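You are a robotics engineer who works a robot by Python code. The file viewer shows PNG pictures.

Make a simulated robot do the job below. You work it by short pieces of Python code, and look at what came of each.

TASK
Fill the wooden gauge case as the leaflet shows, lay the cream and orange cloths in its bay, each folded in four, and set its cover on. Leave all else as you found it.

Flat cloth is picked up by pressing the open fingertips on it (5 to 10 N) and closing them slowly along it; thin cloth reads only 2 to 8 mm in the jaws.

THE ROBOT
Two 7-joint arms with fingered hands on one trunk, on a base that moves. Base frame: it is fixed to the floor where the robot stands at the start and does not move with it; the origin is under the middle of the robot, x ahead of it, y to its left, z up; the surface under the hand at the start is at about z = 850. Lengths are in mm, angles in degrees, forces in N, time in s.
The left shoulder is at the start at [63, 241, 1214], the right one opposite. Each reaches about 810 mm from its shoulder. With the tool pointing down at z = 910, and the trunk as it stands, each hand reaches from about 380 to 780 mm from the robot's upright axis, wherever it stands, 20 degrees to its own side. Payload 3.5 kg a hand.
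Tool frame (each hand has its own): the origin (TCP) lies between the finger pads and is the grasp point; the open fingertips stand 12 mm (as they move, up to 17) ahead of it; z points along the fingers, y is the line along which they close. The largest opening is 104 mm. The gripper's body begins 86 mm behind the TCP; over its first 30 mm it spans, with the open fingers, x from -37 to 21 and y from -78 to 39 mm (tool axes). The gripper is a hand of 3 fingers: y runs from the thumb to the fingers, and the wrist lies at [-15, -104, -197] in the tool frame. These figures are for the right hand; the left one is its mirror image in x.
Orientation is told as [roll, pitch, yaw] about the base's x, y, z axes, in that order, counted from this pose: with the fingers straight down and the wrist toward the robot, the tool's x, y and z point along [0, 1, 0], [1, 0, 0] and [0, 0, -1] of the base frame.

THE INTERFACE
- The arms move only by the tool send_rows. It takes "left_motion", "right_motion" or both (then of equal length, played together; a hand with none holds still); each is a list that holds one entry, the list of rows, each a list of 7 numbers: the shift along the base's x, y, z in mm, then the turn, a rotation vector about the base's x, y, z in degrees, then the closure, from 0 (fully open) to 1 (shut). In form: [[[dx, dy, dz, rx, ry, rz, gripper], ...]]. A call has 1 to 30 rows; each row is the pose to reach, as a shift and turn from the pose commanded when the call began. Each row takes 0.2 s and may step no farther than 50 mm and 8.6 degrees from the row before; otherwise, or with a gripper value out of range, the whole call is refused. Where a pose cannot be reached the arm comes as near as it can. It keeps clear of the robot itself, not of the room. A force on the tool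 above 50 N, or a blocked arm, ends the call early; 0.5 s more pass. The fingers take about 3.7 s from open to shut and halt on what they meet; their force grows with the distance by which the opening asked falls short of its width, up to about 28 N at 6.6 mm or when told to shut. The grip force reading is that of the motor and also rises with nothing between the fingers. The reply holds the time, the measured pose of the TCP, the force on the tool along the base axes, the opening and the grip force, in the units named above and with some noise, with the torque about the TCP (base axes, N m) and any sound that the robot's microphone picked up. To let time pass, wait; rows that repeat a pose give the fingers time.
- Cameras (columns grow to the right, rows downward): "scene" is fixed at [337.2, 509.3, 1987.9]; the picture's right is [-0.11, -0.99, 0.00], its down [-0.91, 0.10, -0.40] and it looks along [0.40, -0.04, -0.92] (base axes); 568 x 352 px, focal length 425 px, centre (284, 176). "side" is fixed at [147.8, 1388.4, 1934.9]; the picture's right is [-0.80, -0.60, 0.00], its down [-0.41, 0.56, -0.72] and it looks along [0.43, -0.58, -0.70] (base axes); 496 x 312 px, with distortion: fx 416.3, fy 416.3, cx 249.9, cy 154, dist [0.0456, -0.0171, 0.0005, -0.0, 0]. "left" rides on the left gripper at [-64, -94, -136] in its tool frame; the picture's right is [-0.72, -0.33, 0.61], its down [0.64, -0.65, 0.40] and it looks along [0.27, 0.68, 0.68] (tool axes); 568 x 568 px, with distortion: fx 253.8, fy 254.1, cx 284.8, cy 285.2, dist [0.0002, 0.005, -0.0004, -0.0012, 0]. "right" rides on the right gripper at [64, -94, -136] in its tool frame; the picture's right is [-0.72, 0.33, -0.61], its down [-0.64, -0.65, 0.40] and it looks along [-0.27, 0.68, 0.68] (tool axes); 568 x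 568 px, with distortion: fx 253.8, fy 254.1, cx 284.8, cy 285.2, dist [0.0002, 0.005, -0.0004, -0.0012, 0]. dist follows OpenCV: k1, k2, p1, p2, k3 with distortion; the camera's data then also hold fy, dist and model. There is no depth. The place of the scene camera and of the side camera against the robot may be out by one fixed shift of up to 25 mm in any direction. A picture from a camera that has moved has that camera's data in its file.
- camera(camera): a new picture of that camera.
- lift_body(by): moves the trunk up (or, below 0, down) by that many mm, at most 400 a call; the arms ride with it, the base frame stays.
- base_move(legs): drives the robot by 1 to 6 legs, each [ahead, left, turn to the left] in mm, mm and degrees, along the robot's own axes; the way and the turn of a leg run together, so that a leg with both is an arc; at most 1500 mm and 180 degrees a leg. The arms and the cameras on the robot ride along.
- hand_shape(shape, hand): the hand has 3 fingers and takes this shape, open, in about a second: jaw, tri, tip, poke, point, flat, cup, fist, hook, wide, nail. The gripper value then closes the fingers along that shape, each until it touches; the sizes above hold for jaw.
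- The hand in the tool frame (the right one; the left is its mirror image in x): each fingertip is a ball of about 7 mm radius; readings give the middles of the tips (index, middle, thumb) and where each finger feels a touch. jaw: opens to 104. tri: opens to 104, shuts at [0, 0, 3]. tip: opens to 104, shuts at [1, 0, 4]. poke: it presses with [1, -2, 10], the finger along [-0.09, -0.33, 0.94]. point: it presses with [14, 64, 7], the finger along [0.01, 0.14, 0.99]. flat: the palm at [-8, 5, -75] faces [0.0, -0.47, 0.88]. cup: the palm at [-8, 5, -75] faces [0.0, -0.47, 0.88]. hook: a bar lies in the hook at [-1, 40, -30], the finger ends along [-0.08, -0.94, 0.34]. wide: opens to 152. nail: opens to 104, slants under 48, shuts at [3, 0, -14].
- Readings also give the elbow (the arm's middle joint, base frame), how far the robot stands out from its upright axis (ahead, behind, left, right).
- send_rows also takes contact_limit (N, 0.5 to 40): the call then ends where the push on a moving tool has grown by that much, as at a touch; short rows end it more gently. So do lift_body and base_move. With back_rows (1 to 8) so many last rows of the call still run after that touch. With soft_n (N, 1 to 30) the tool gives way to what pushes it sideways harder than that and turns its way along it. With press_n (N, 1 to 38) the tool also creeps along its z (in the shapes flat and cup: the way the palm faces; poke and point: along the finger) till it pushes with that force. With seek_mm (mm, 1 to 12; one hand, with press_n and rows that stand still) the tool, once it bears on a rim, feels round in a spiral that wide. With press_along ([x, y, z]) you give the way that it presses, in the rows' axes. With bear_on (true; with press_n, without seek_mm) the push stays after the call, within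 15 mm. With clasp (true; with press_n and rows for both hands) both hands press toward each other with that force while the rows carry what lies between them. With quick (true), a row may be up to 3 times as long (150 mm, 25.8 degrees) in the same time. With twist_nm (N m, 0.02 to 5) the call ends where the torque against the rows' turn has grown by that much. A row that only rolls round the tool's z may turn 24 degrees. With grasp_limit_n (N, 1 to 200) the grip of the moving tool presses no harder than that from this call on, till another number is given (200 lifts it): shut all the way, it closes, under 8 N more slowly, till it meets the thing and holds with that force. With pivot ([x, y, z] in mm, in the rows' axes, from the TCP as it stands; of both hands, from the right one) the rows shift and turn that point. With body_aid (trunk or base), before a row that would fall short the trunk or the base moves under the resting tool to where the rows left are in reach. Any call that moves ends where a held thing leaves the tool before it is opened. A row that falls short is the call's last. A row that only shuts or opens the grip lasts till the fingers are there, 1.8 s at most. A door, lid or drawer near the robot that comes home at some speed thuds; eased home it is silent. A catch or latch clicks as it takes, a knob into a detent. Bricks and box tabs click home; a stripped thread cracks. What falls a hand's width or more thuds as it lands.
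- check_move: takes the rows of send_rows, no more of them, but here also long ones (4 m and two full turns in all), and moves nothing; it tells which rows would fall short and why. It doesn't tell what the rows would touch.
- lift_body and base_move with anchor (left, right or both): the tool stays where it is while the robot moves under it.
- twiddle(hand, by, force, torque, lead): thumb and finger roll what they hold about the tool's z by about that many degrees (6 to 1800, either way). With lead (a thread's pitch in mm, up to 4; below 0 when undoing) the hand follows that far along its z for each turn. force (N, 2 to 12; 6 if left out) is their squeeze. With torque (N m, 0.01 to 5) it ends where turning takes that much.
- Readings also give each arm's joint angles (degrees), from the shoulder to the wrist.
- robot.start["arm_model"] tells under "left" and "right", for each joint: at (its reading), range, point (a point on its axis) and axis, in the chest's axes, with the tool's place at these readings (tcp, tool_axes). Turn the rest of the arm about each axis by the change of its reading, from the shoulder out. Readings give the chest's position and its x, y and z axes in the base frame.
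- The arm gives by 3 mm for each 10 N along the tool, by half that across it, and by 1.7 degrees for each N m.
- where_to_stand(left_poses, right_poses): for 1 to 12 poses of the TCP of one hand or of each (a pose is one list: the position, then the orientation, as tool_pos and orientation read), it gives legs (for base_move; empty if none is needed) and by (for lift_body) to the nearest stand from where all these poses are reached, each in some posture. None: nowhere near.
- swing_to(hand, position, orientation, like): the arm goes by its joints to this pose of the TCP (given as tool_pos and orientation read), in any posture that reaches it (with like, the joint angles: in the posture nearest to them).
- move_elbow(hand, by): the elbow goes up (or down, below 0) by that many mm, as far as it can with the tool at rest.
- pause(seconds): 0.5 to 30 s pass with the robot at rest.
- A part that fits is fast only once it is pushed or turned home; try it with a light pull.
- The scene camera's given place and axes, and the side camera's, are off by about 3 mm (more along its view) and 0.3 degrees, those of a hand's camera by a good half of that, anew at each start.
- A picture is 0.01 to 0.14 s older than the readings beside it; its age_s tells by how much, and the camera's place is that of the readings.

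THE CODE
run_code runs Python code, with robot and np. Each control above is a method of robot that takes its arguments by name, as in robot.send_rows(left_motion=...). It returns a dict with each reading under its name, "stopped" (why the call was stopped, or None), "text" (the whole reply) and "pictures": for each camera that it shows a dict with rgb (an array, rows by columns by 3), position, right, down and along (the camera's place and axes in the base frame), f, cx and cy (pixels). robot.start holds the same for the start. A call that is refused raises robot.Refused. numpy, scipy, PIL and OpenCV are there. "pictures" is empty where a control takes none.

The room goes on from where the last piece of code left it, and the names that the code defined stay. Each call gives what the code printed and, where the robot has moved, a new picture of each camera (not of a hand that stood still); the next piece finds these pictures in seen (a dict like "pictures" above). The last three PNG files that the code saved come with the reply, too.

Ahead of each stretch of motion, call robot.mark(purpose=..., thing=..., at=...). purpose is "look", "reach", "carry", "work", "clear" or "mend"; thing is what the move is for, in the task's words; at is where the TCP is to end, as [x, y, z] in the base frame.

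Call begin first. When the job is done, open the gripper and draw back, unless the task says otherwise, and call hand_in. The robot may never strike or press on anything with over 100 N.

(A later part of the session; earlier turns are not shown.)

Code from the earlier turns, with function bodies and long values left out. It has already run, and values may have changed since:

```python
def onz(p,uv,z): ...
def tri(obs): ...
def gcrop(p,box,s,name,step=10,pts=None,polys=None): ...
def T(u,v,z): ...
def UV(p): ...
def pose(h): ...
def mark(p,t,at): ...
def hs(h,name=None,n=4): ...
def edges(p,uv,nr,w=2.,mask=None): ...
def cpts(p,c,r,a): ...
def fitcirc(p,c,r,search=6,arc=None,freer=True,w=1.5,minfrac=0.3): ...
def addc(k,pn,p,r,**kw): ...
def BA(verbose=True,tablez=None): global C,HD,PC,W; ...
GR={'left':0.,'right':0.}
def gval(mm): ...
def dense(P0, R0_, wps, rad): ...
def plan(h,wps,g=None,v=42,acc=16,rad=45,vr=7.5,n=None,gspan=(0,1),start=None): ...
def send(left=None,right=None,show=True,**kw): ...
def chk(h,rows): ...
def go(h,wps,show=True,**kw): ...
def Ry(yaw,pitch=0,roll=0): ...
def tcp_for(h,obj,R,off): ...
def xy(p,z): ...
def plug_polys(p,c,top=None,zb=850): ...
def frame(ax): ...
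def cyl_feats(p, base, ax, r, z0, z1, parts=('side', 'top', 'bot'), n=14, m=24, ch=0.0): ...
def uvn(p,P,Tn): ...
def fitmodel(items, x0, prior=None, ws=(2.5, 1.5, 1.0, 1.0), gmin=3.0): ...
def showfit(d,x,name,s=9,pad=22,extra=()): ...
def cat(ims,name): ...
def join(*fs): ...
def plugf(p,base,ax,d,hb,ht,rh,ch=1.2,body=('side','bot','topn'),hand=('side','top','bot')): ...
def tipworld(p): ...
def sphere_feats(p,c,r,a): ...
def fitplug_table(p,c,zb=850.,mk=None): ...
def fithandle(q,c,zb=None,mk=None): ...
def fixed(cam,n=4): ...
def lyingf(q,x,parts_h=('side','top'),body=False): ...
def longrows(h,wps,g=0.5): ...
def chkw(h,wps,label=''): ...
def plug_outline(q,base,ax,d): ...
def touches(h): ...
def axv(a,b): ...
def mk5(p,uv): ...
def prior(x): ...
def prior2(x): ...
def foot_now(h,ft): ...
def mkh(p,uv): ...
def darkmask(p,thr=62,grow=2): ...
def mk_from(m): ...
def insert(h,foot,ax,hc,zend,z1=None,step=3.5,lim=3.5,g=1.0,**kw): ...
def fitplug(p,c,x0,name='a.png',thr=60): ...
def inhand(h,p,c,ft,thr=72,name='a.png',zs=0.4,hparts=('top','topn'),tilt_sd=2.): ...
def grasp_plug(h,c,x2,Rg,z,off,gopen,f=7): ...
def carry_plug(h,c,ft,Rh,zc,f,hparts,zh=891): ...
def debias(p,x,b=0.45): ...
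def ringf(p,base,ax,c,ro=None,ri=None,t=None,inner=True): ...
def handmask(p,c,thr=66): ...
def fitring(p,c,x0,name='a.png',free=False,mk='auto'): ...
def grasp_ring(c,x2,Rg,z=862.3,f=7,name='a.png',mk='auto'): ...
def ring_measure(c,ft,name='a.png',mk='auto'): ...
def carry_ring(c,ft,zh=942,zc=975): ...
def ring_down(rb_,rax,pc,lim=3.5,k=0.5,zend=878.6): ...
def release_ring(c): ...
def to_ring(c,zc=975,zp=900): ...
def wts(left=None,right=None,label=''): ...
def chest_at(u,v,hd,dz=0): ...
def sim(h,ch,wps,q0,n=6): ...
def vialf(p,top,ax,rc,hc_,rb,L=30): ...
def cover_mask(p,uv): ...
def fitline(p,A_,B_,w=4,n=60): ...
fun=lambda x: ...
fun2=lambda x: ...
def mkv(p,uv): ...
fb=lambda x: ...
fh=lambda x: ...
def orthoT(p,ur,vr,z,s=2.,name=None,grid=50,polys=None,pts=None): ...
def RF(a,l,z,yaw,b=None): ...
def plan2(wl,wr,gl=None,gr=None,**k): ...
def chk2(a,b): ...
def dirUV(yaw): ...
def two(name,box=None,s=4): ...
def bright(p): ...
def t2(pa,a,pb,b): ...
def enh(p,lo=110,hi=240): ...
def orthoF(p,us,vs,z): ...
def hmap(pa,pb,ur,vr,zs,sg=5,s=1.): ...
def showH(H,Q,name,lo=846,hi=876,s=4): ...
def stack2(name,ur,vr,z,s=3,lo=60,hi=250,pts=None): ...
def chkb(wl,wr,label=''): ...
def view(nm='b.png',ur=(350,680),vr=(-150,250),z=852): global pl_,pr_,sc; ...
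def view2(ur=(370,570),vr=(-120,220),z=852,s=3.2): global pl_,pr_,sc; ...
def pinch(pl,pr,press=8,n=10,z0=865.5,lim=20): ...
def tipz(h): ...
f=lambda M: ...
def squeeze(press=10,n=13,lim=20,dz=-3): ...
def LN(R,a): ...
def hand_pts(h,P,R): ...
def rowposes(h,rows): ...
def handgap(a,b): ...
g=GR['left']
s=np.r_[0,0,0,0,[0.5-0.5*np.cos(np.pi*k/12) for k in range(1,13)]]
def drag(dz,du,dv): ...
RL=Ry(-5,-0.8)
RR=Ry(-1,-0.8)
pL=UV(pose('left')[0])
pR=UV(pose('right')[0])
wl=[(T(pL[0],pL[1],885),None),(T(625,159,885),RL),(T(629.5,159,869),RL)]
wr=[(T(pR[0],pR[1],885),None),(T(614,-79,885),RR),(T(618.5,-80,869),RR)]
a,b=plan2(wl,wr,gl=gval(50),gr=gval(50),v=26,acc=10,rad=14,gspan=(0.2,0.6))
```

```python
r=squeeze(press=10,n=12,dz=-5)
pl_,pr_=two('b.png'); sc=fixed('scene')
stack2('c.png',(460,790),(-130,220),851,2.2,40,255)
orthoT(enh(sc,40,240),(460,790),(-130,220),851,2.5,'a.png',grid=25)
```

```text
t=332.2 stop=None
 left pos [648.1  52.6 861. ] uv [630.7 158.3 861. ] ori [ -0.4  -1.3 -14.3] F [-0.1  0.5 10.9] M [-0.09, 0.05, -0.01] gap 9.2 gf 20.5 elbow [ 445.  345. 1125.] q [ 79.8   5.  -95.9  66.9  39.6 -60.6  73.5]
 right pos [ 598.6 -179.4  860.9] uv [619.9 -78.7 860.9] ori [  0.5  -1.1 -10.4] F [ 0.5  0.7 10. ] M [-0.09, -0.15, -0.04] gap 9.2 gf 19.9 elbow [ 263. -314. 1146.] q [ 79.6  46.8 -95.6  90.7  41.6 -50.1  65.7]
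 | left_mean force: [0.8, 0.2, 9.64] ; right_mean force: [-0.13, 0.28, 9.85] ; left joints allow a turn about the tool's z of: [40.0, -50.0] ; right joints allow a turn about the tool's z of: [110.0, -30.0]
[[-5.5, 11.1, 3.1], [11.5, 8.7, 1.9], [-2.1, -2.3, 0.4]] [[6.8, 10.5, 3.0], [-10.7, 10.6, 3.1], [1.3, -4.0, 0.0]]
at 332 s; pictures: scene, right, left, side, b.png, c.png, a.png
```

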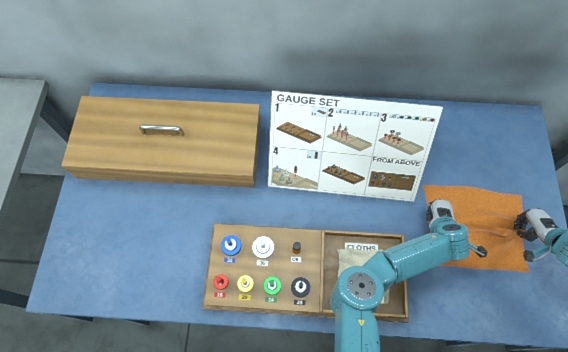

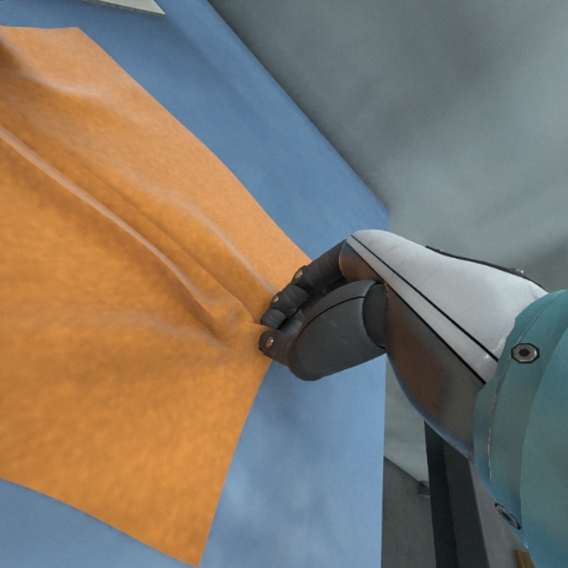

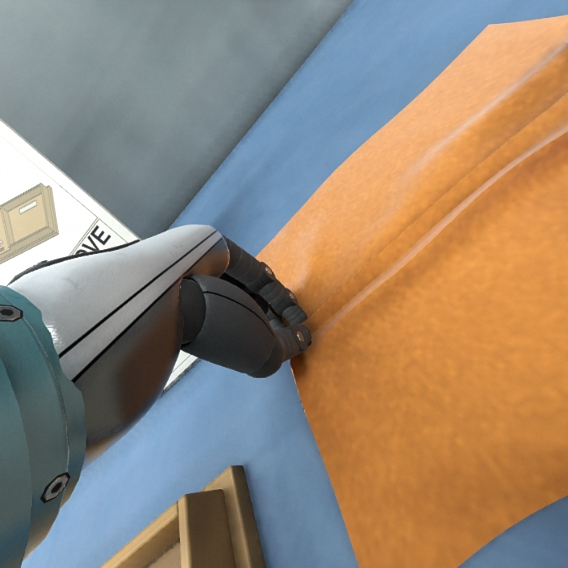

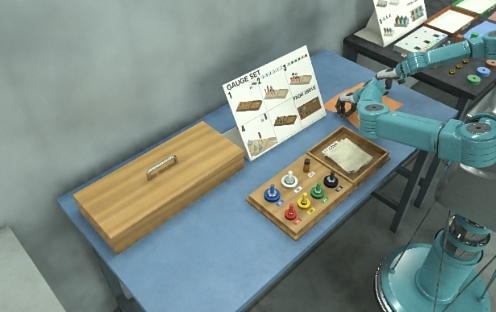

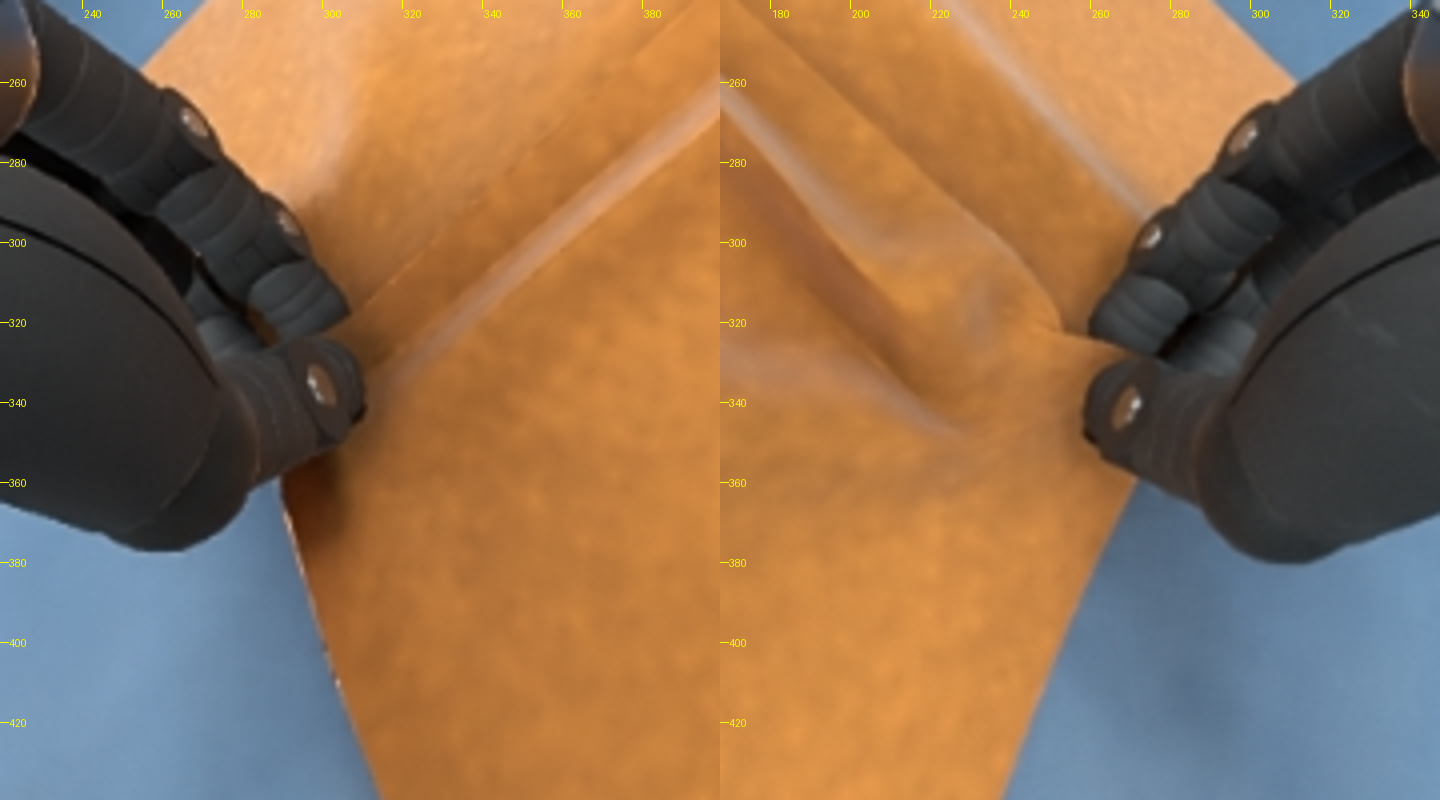

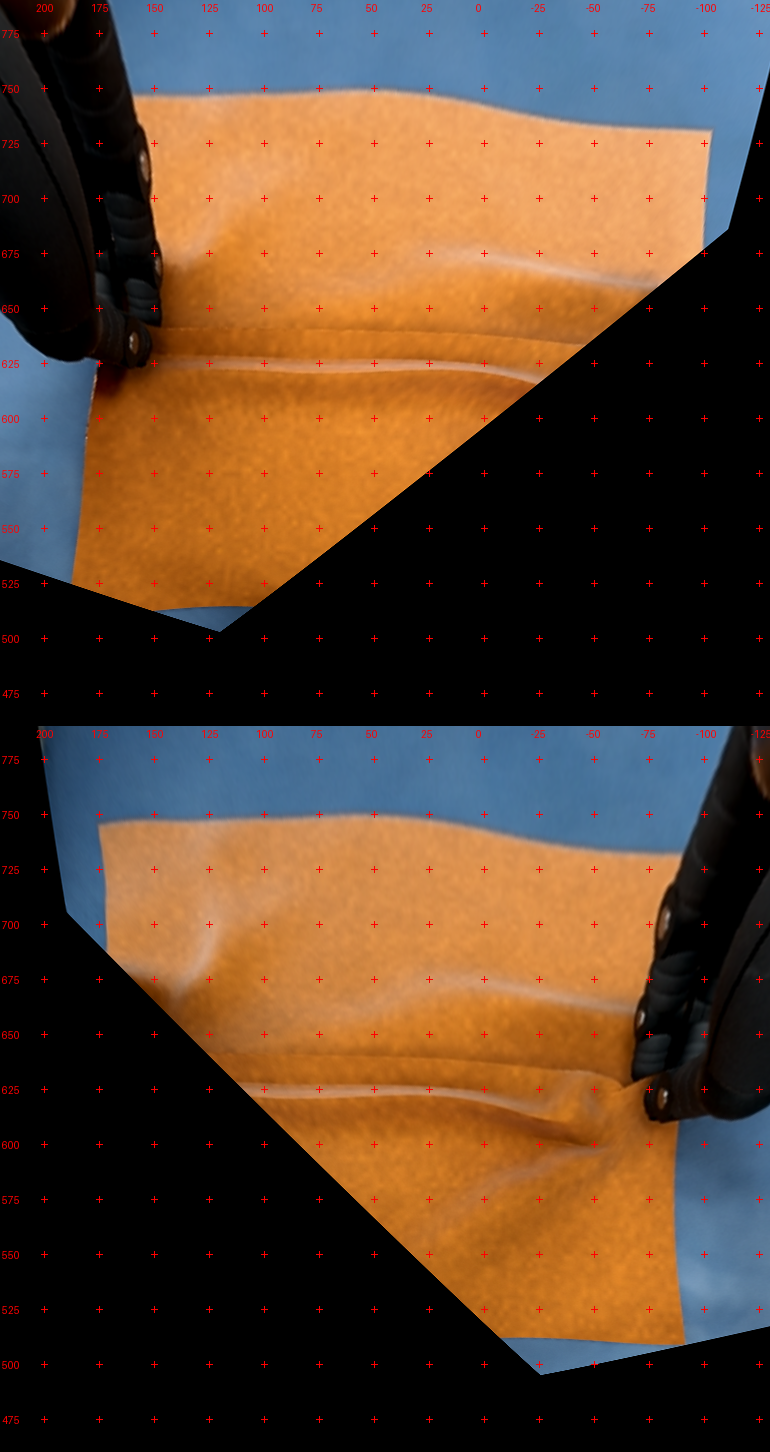

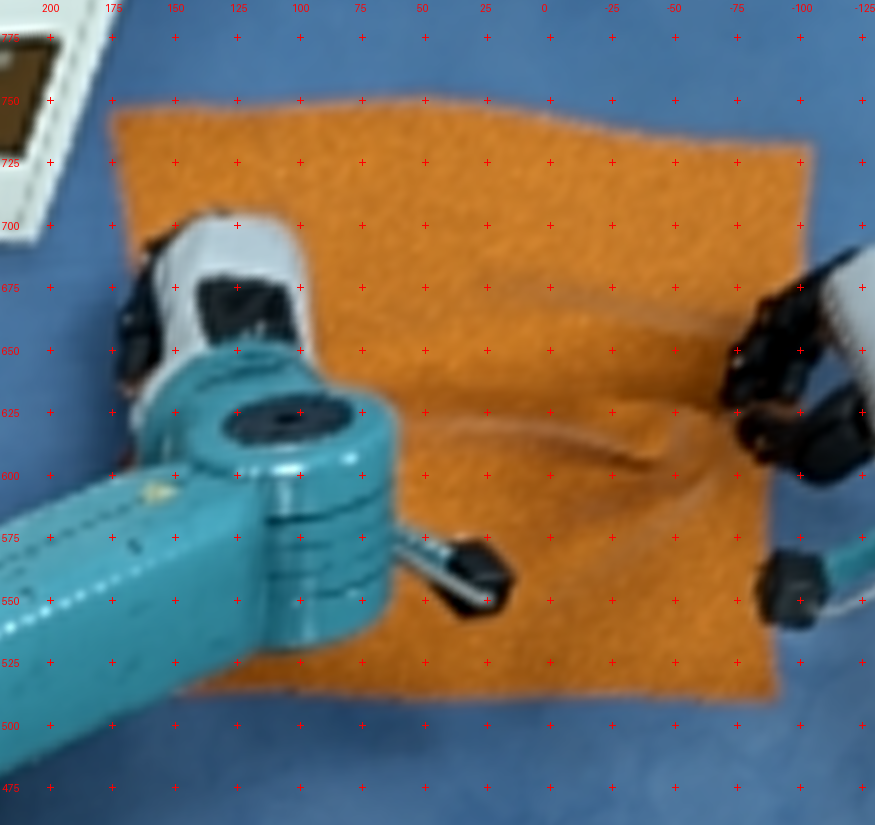

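```python
mark('work','orange cloth, first fold',T(410,165,870))
wl=[(T(626,159,905),None)]; wr=[(T(617,-79,905),None)]
a,b=plan2(wl,wr,gl=1,gr=1,v=14,acc=6,rad=10)
r=send(left=a,right=b)
```

```text
t=333.9 stop=None
 left pos [643.4  54.8 899.5] uv [625.7 159.7 899.5] ori [ -0.1  -0.7 -14.3] F [-0.4  0.1  0.6] M [0.0, 0.01, -0.01] gap 8.2 gf 20.1 elbow [ 451.  356. 1143.] q [ 83.1   7.3 -93.3  73.1  42.3 -66.2  72.6]
 right pos [ 593.9 -179.8  898.2] uv [615.4 -79.8 898.2] ori [  0.4  -0.5 -10.5] F [-0.3  0.6 -0.4] M [-0.04, -0.06, -0.06] gap 6.8 gf 19.8 elbow [ 257. -322. 1162.] q [ 83.1  49.3 -93.7  95.5  45.9 -55.   63.3]
 | left joints allow a turn about the tool's z of: [80.0, -60.0] ; right joints allow a turn about the tool's z of: [120.0, -100.0]
at 334 s; pictures: scene, right, left, side
```

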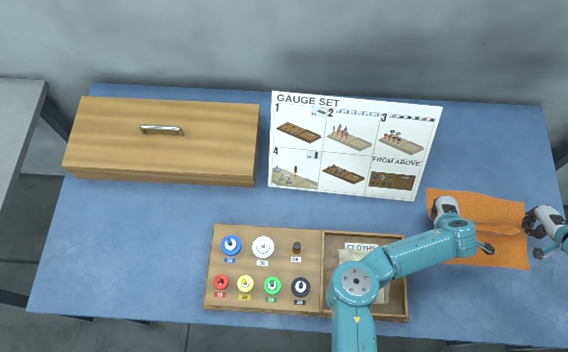

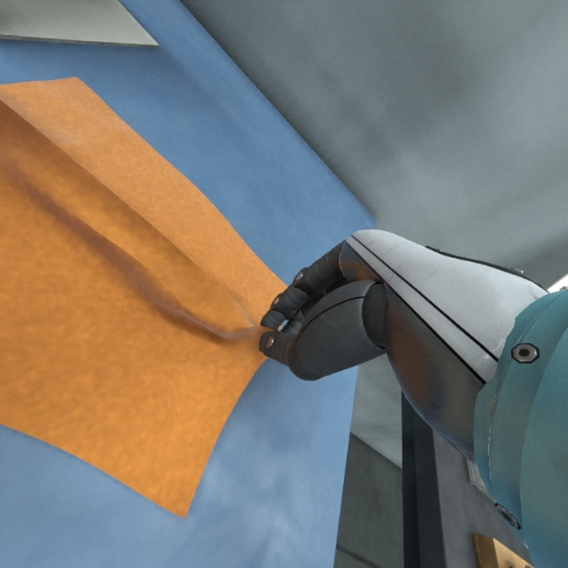

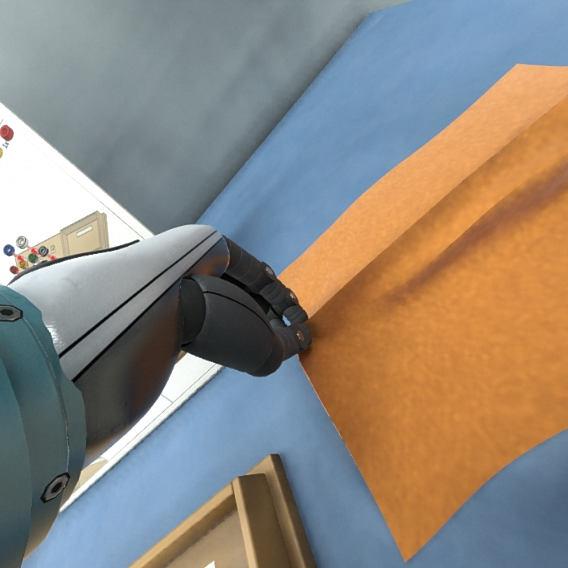

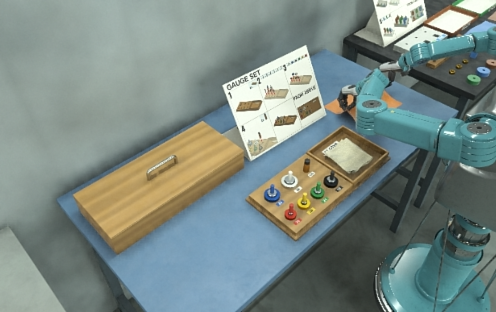

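```python
RL=Ry(-6,-1); RR=Ry(6,-1)
wl=[(T(612,162,965),None),(T(575,166,1012),RL)]; wr=[(T(605,-78,965),None),(T(575,-75,1012),RR)]
a,b=plan2(wl,wr,gl=1,gr=1,v=20,acc=7,rad=30); chk2(a,b)
r=send(left=a,right=b)
pl_=hs('left'); pr_=hs('right'); sc=fixed('scene')
RL2=Ry(-8,-14); RR2=Ry(8,-14)
wl=[(T(562,166,985),None),(T(452,166,884),RL2),(T(428,166,869),RL2)]; wr=[(T(562,-75,985),None),(T(452,-75,884),RR2),(T(428,-75,869),RR2)]
a,b=plan2(wl,wr,gl=1,gr=1,v=18,acc=8,rad=20); chk2(a,b); print(handgap(a,b))
```

```text
check 9 every row is in reach | []
t=336.1 stop=None
 left pos [ 594.3   69.5 1012.4] uv [ 574.8  166.1 1012.4] ori [  0.2  -1.  -15.4] F [0.2 0.2 0.5] M [-0.01, 0.07, -0.02] gap 8.2 gf 20.4 elbow [ 463.  390. 1199.] q [ 93.6  13.9 -87.3  94.2  50.3 -82.1  75.9]
 right pos [ 554.5 -168.9 1012.1] uv [ 574.7  -75.6 1012.1] ori [-0.1 -1.  -3.4] F [-0.1  0.9 -0.4] M [-0.11, -0.02, -0.08] gap 6.8 gf 20.0 elbow [ 225. -348. 1210.] q [ 95.1  58.2 -89.3 111.1  59.  -65.   53.9]
 | left joints allow a turn about the tool's z of: [120.0, -90.0] ; right joints allow a turn about the tool's z of: [150.0, -140.0]
check 14 every row is in reach | []
[ 86.  85.  85.  87.  89.  91.  93.  95.  97.  98. 100. 101. 101. 101.]
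at 337 s; pictures: scene, right, left, side
```

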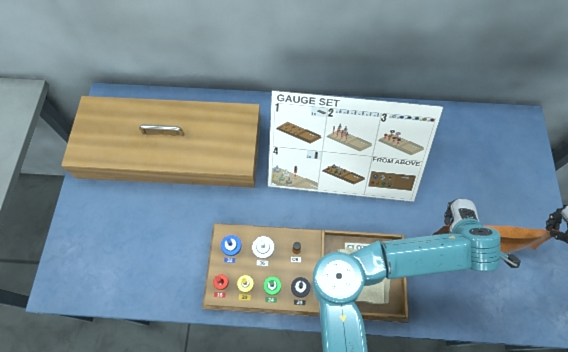

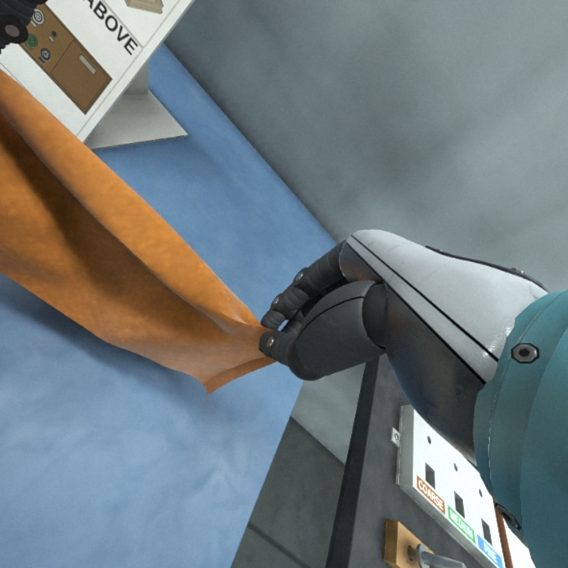

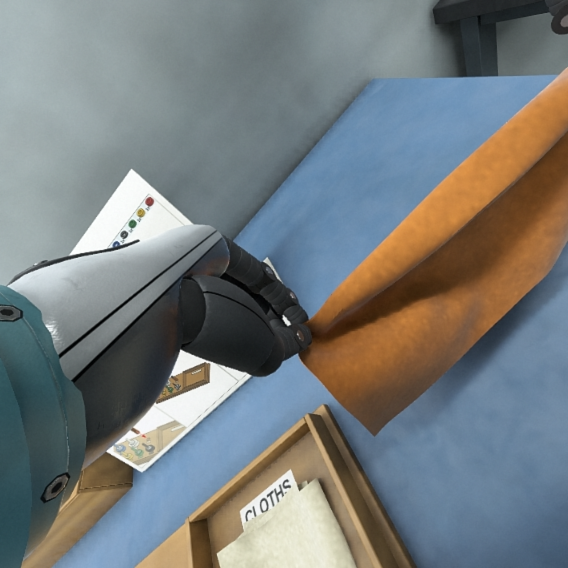

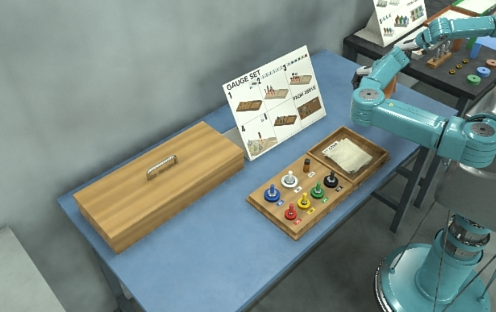

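```python
pl_=hs('left'); pr_=hs('right'); sc=fixed('scene'); sd=fixed('side')
cat([gcrop(pl_,(280,60,568,460),2.5,None,20),gcrop(pr_,(0,60,290,460),2.5,None,20)],'a.png')
for z in (875,885,895):
    print(z,'L',[np.round(UV(onz(pl_,px,z))) for px in [(375,435),(470,350),(547,275)]],'R',[np.round(UV(onz(pr_,px,z))) for px in [(210,392),(203,383),(105,342),(0,272)]])
X,e=tri([(pl_,(547,275)),(pr_,(105,342))]); print(UV(X),e)
```

```text
875 L [array([530., 202., 875.]), array([536.,  87., 875.]), array([544.,   2., 875.])] R [array([569., -98., 875.]), array([571., -86., 875.]), array([544.,   9., 875.]), array([537., 102., 875.])]
885 L [array([528., 198., 885.]), array([534.,  88., 885.]), array([542.,   6., 885.])] R [array([565., -95., 885.]), array([568., -84., 885.]), array([542.,   8., 885.]), array([535.,  98., 885.])]
895 L [array([526., 195., 895.]), array([532.,  89., 895.]), array([539.,  10., 895.])] R [array([562., -92., 895.]), array([564., -81., 895.]), array([539.,   7., 895.]), array([532.,  93., 895.])]
[540.4   7.7 889.6] [array([-0.1, -0. ]), array([-0.1,  0. ])]
at 338 s; pictures: a.png
```

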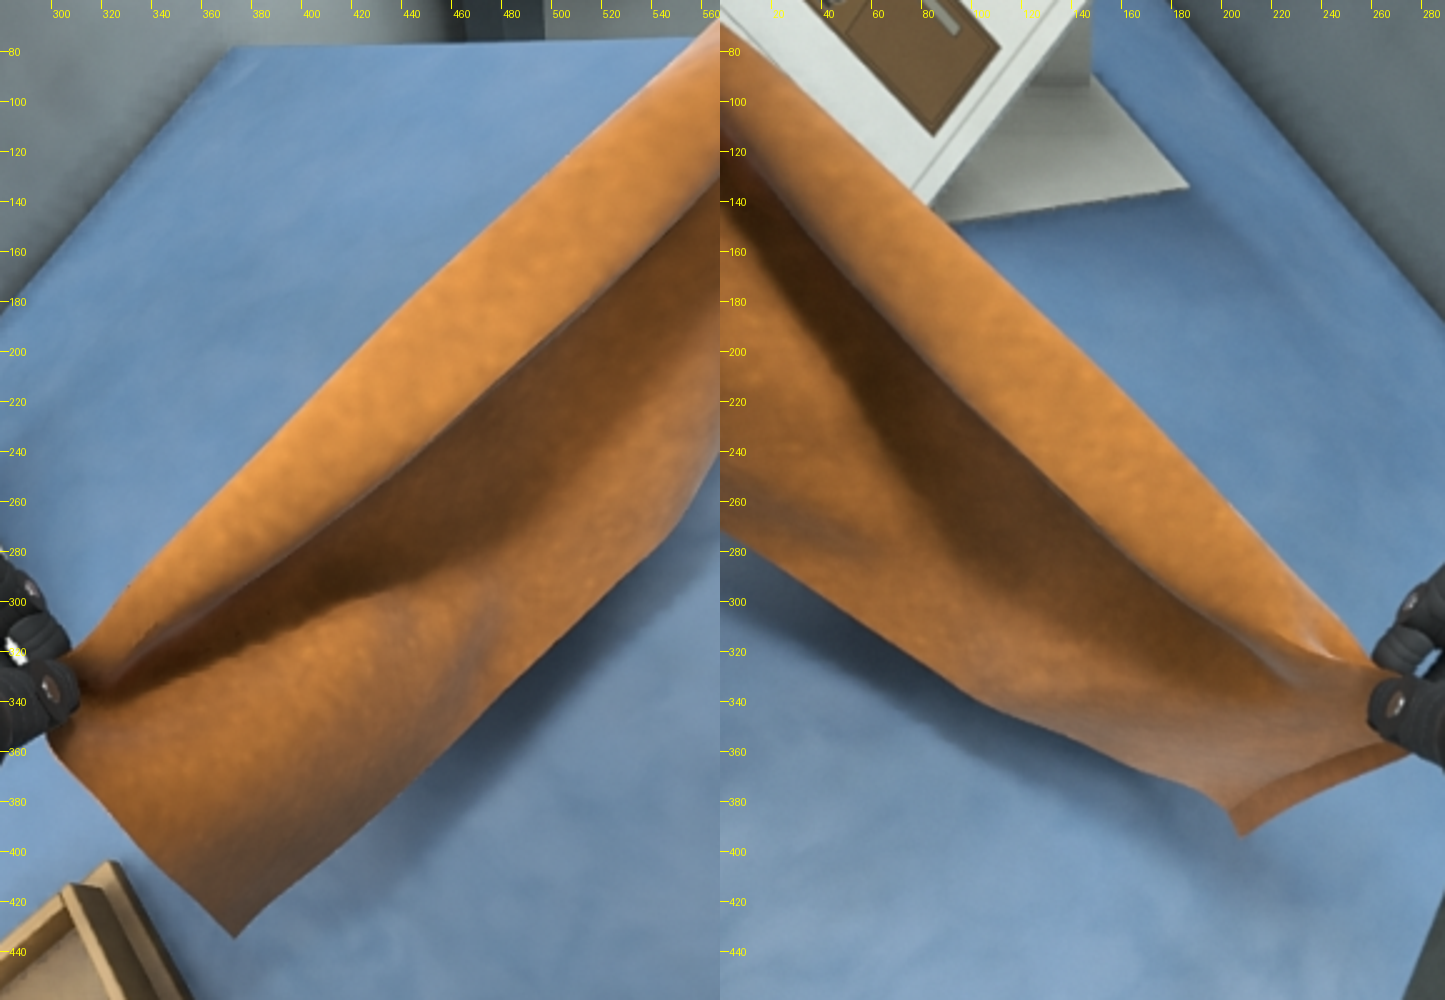

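```python
for pit in (-14,-10,-6):
    RL2=Ry(-8,pit); RR2=Ry(10,pit)
    wl=[(T(572,166,976),None),(T(515,166,966),None),(T(434,166,885),RL2),(T(410,166,869),RL2)]
    wr=[(T(572,-75,976),None),(T(515,-75,966),None),(T(434,-75,885),RR2),(T(410,-75,869),RR2)]
    a,b=plan2(wl,wr,gl=1,gr=1,v=18,acc=8,rad=14)
    t=robot.check_move(left_motion=[a],right_motion=[b])['text'].split('\n')[0]; print(pit,t)
    if 'every row' in t: break
if 'every row' in t:
    r=send(left=a,right=b)
    view()
    stack2('c.png',(370,590),(-120,220),852,3.2,40,255)
```

```text
-14 every row is in reach
t=341.0 stop=None
 left pos [431.6  96.1 868.7] uv [410.  165.7 868.7] ori [  0.  -13.7 -17.8] F [0.7 0.4 2. ] M [0.01, 0.2, -0.04] gap 8.2 gf 19.8 elbow [ 437.  390. 1093.] q [  74.7   12.9 -111.6  123.1    9.2  -98.4  108.5]
 right pos [ 392.5 -141.   868.6] uv [410.3 -74.6 868.6] ori [ -0.2 -13.9   0.6] F [0.1 0.8 1. ] M [-0.13, 0.12, -0.1] gap 6.8 gf 20.3 elbow [ 114. -375. 1152.] q [  61.4   75.9 -102.   139.9   -9.4  -56.9   90.7]
 | left joints allow a turn about the tool's z of: [360.0, -60.0] ; right joints allow a turn about the tool's z of: [90.0, -40.0]
at 341 s; pictures: scene, right, left, side, b.png, a.png, c.png
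```

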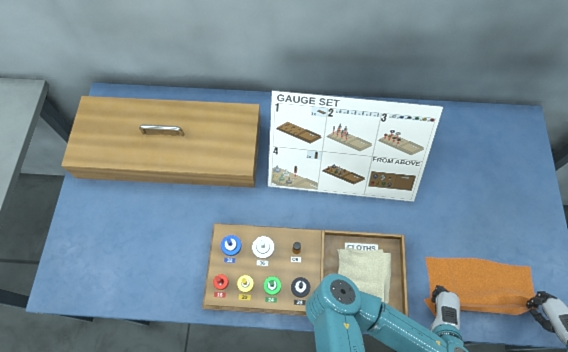

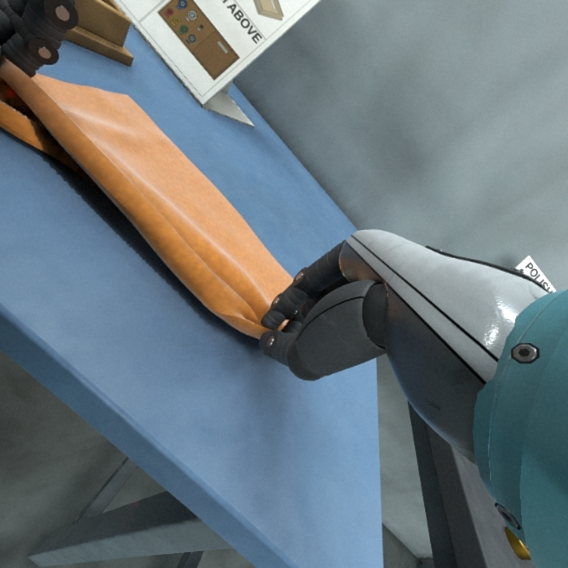

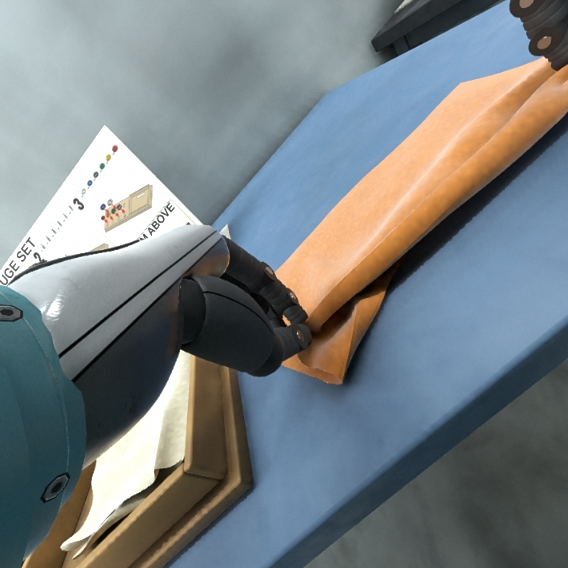

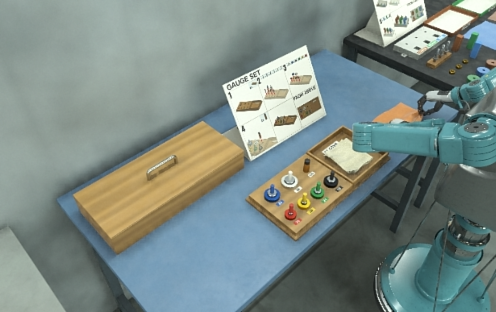

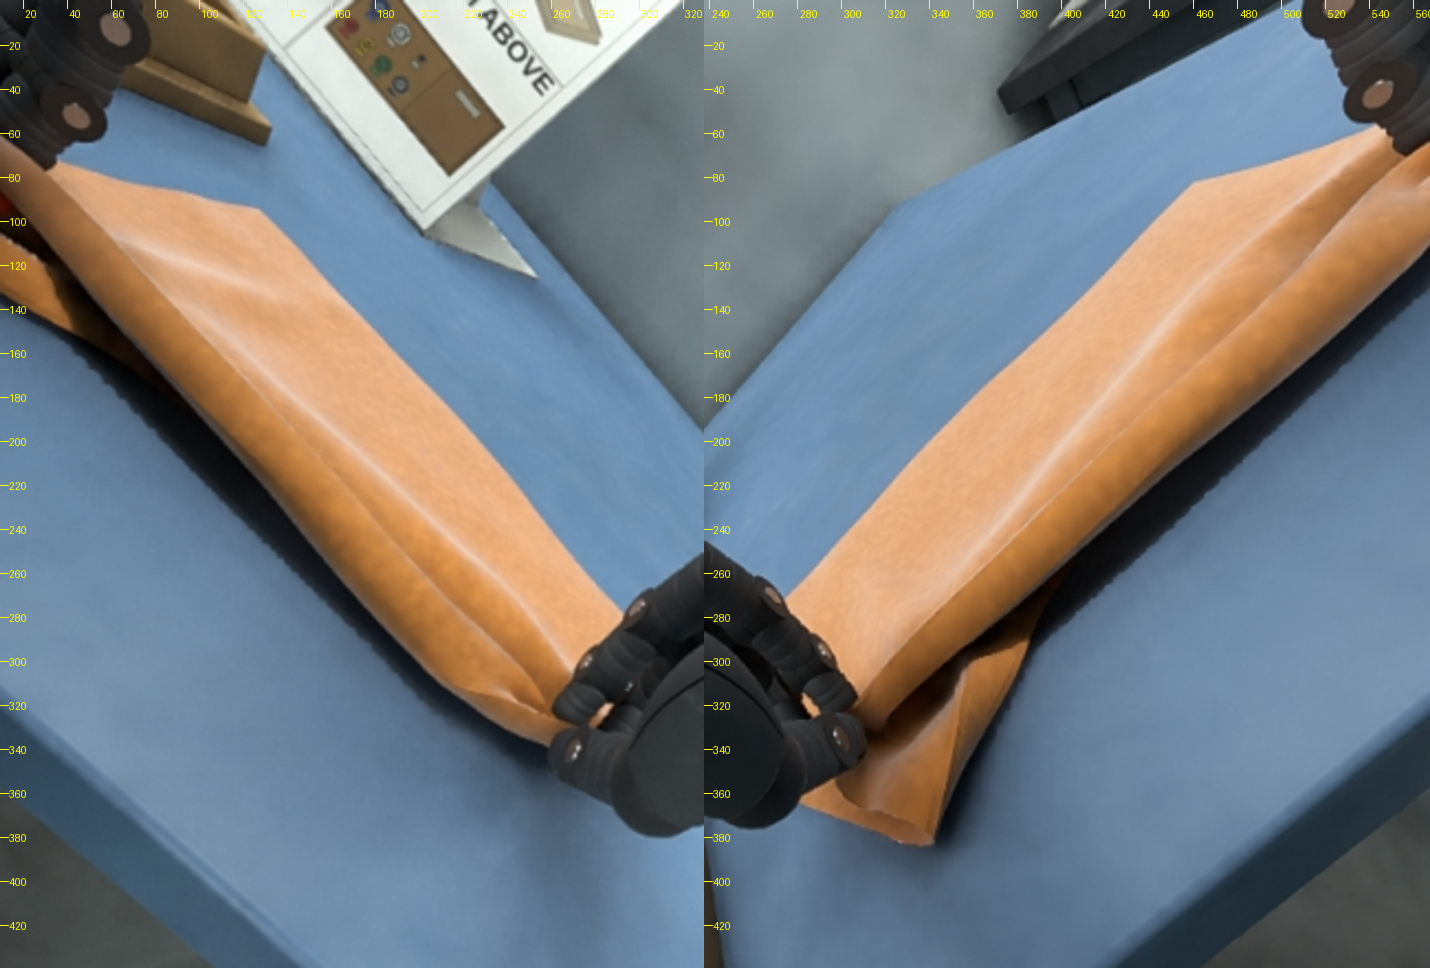

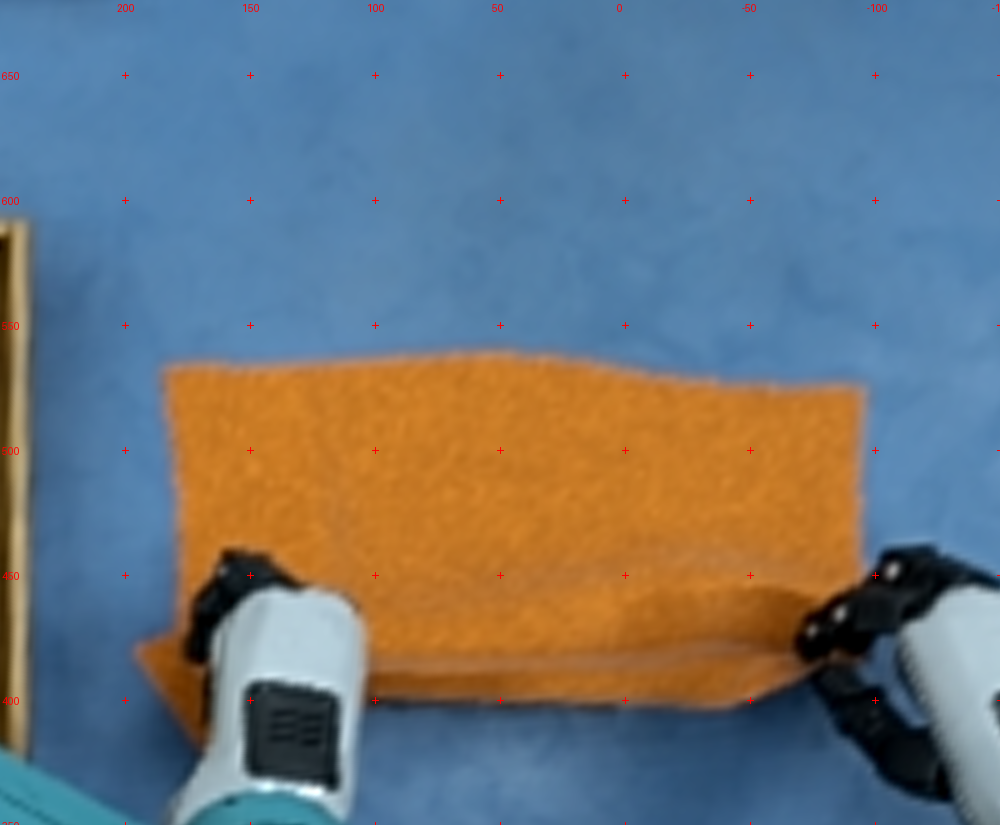

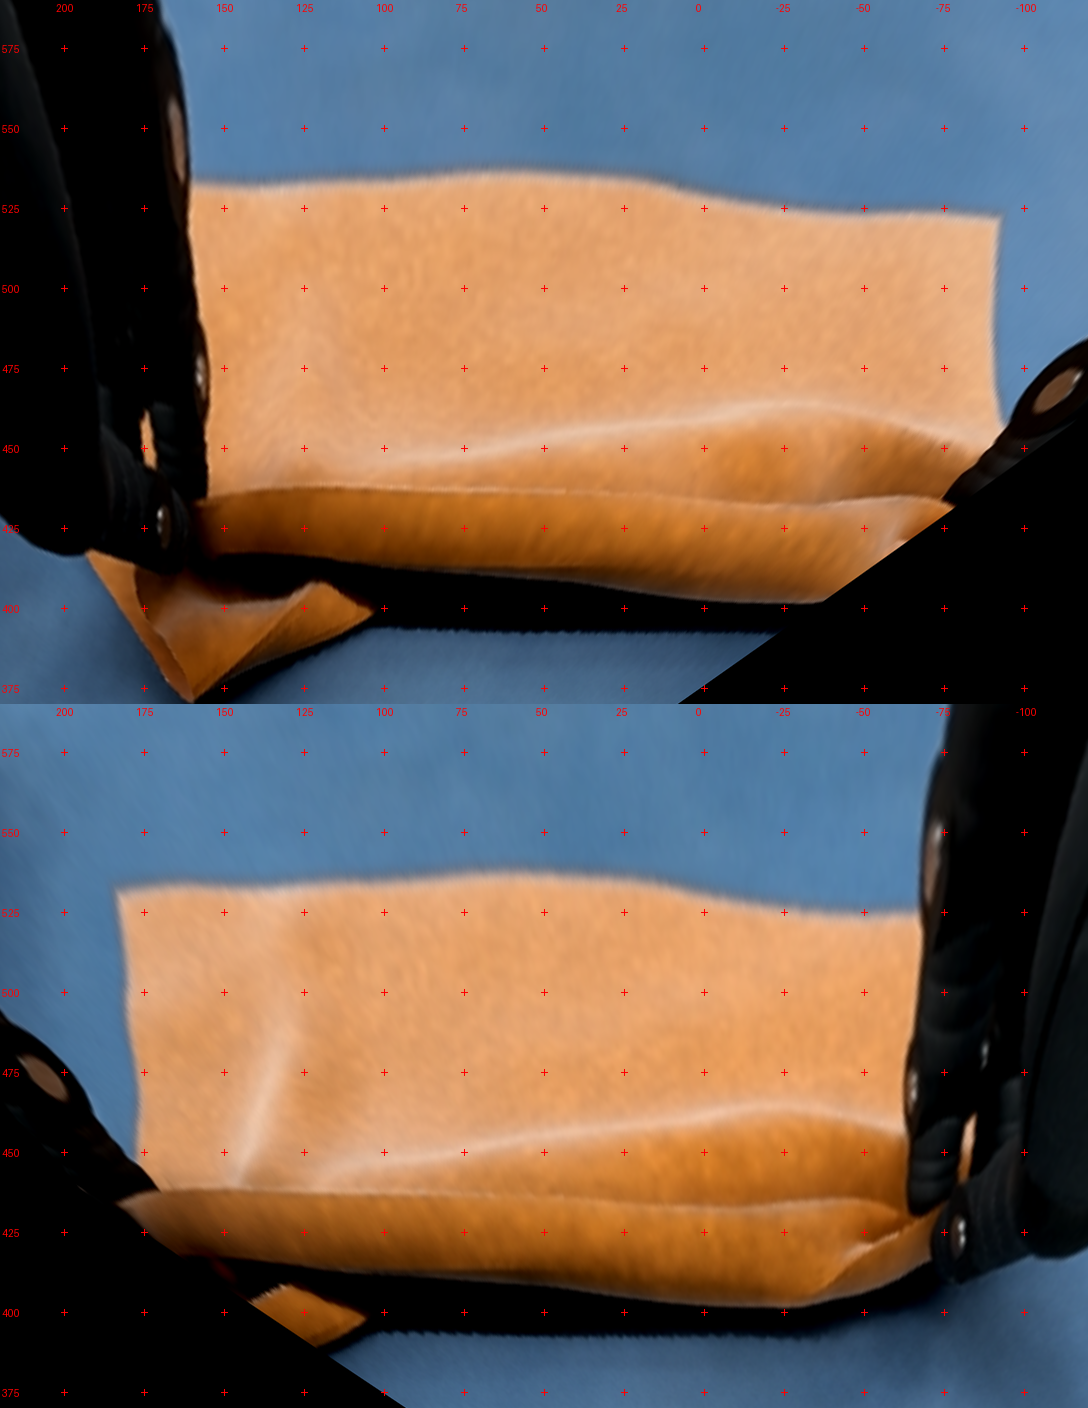

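```python
mark('mend','orange cloth, slack lower layer',T(410,166,869))
RL3=Ry(-6,-28); RR3=Ry(8,-28)
wl=[(T(450,166,950),Ry(-8,-10)),(T(530,166,1005),Ry(-6,-16)),(T(660,164,1000),RL3)]
wr=[(T(450,-75,950),Ry(10,-10)),(T(530,-77,1005),Ry(8,-16)),(T(660,-80,1000),RR3)]
a,b=plan2(wl,wr,gl=1,gr=1,v=26,acc=7,rad=40)
t=robot.check_move(left_motion=[a],right_motion=[b])['text'].split('\n')[0]; print(t, handgap(a,b))
if 'every row' in t:
    r=send(left=a,right=b)
    pl_=hs('left'); pr_=hs('right'); sc=fixed('scene'); sd=fixed('side')
    cat([gcrop(sd,(320,50,440,150),6,None,10),gcrop(sc,(410,170,568,260),6,None,10)],'a.png')
```

```text
every row is in reach [105. 105. 104. 104. 103. 102. 101. 100.  99. 100. 101. 103. 104. 104. 105. 105.]
t=344.7 stop=None
 left pos [ 678.    52.9 1000.2] uv [ 660.1  163.5 1000.2] ori [ -0.4 -28.1 -15. ] F [-0.4  0.4  1.9] M [0.02, 0.2, -0.03] gap 8.2 gf 20.1 elbow [ 460.   389.  1171.1] q [ 88.9  13.7 -97.   90.2  15.6 -69.5  90.7]
 right pos [ 637.8 -187.2  999.8] uv [659.9 -79.9 999.8] ori [  0.1 -28.   -1.7] F [0.7 1.7 0.2] M [-0.2, 0.16, -0.22] gap 6.8 gf 19.6 elbow [ 220. -347. 1171.] q [ 82.7  57.9 -88.9 105.2  18.1 -41.7  74. ]
 | left joints allow a turn about the tool's z of: [70.0, -90.0] ; right joints allow a turn about the tool's z of: [150.0, -30.0]
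at 345 s; pictures: scene, right, left, side, a.png
```

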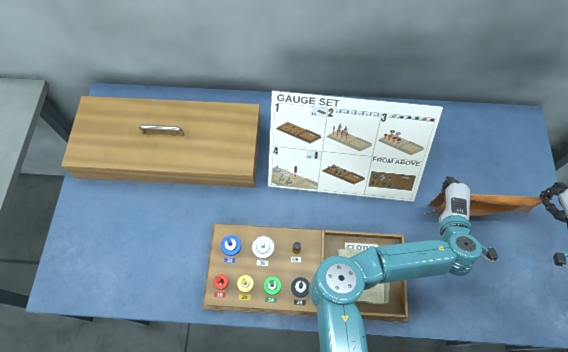

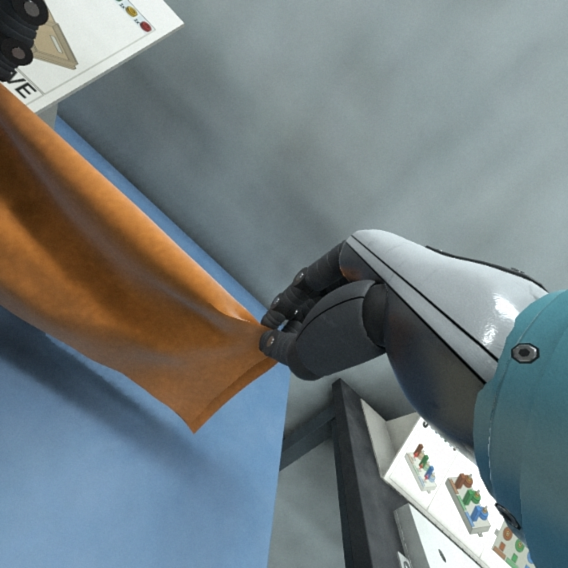

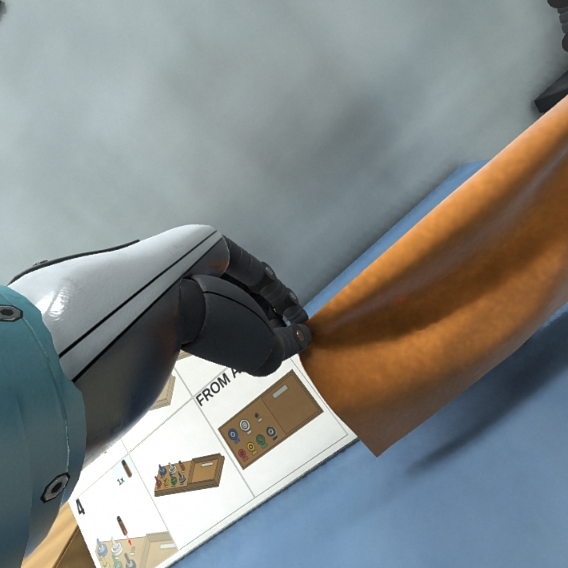

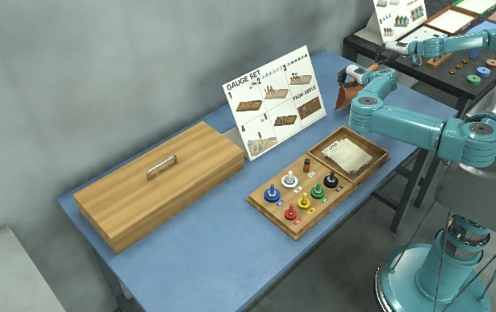

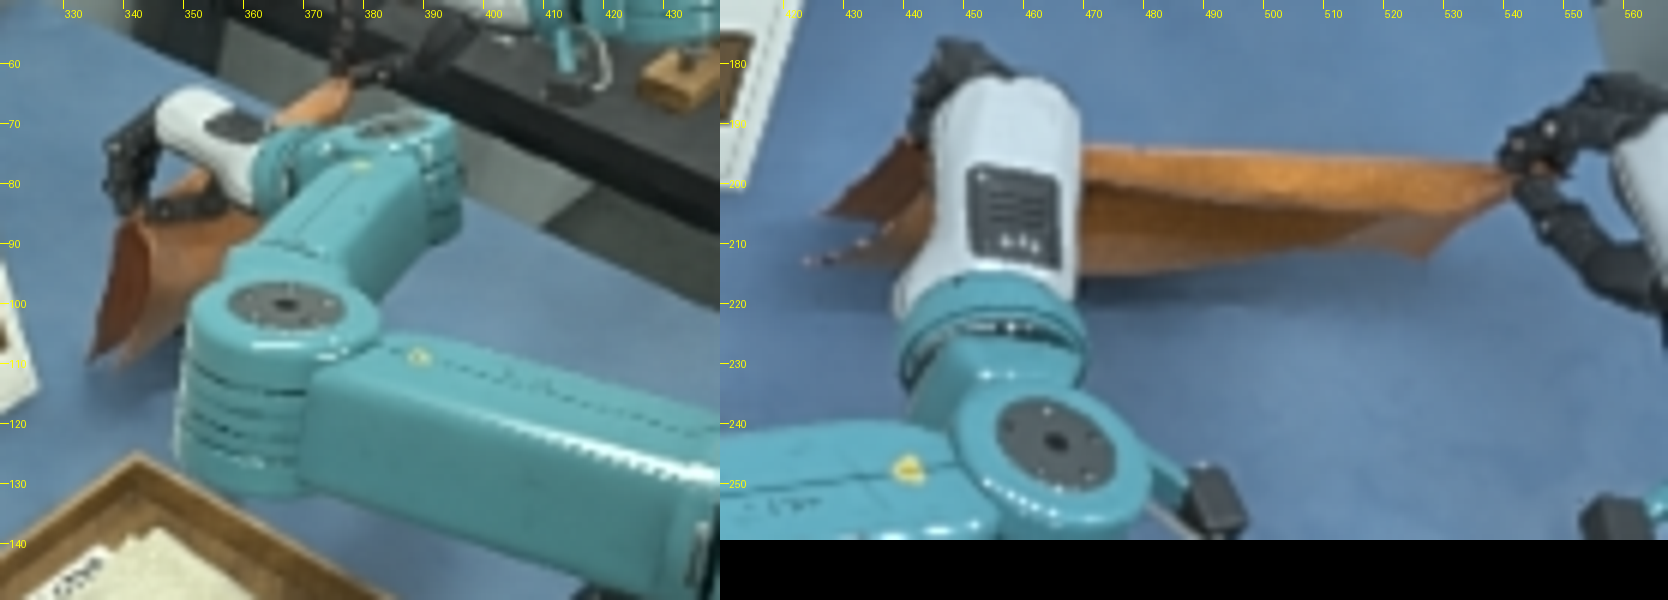

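```python
for nm,o in (('near-left',[(pl_,(378,457)),(sc,(422.5,213)),(sd,(338.5,111))]),('far-left',[(sc,(424.5,205)),(sd,(333.5,110))]),('right',[(pr_,(195,432)),(sc,(527,212.5))])):
    X,e=tri(o); print(nm,UV(X),e)
print([np.round(UV(onz(pl_,px,878))) for px in [(440,408),(510,355),(560,305)]],[np.round(UV(onz(pr_,px,878))) for px in [(120,372),(50,335)]])
```

```text
near-left [646.9 189.  884.3] [array([-3.1, -0.4]), array([1.4, 0.2]), array([-0.3,  0.6])]
far-left [674.7 182.2 873.6] [array([0. , 0.1]), array([-0.1, -0. ])]
right [668.8 -98.3 877.1] [array([ 0.3, -0. ]), array([-0.1,  0. ])]
[array([653., 127., 878.]), array([655.,  65., 878.]), array([663.,  15., 878.])] [array([669., -17., 878.]), array([657.,  38., 878.])]
at 345 s; pictures: none, as the robot has not moved
```

```python
mark('carry','orange cloth, folded in half',T(418,166,869))
RL2=Ry(-8,-16); RR2=Ry(10,-16)
wl=[(T(648,164,972),None),(T(580,165,930),None),(T(480,166,880),Ry(-7,-22)),(T(418,166,869),RL2)]
wr=[(T(648,-79,972),None),(T(580,-78,930),None),(T(480,-77,880),Ry(9,-22)),(T(418,-77,869),RR2)]
a,b=plan2(wl,wr,gl=1,gr=1,v=22,acc=8,rad=20)
t=robot.check_move(left_motion=[a],right_motion=[b])['text'].split('\n')[0]; print(t)
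if 'every row' in t:
    r=send(left=a,right=b)
    view()
    stack2('c.png',(370,590),(-120,220),852,3.2,40,255)
```

```text
every row is in reach
t=349.0 stop=None
 left pos [439.2  95.7 869.1] uv [417.5 166.5 869.1] ori [ -0.1 -16.3 -17.5] F [0.7 0.3 2.4] M [0.02, 0.24, -0.1] gap 8.2 gf 20.2 elbow [ 429.  399. 1076.] q [  70.9   14.3 -109.2  122.5    3.7  -99.2  104.9]
 right pos [ 399.5 -144.7  869.3] uv [417.8 -77.1 869.3] ori [  0.1 -16.2   0.3] F [0.3 1.1 0.2] M [-0.09, 0.06, -0.12] gap 6.8 gf 19.3 elbow [ 107. -375. 1146.] q [ 54.4  76.3 -95.1 138.8 -12.4 -55.5  91.2]
 | left joints allow a turn about the tool's z of: [110.0, -20.0] ; right joints allow a turn about the tool's z of: [70.0, -40.0]
at 349 s; pictures: scene, right, left, side, b.png, a.png, c.png
```

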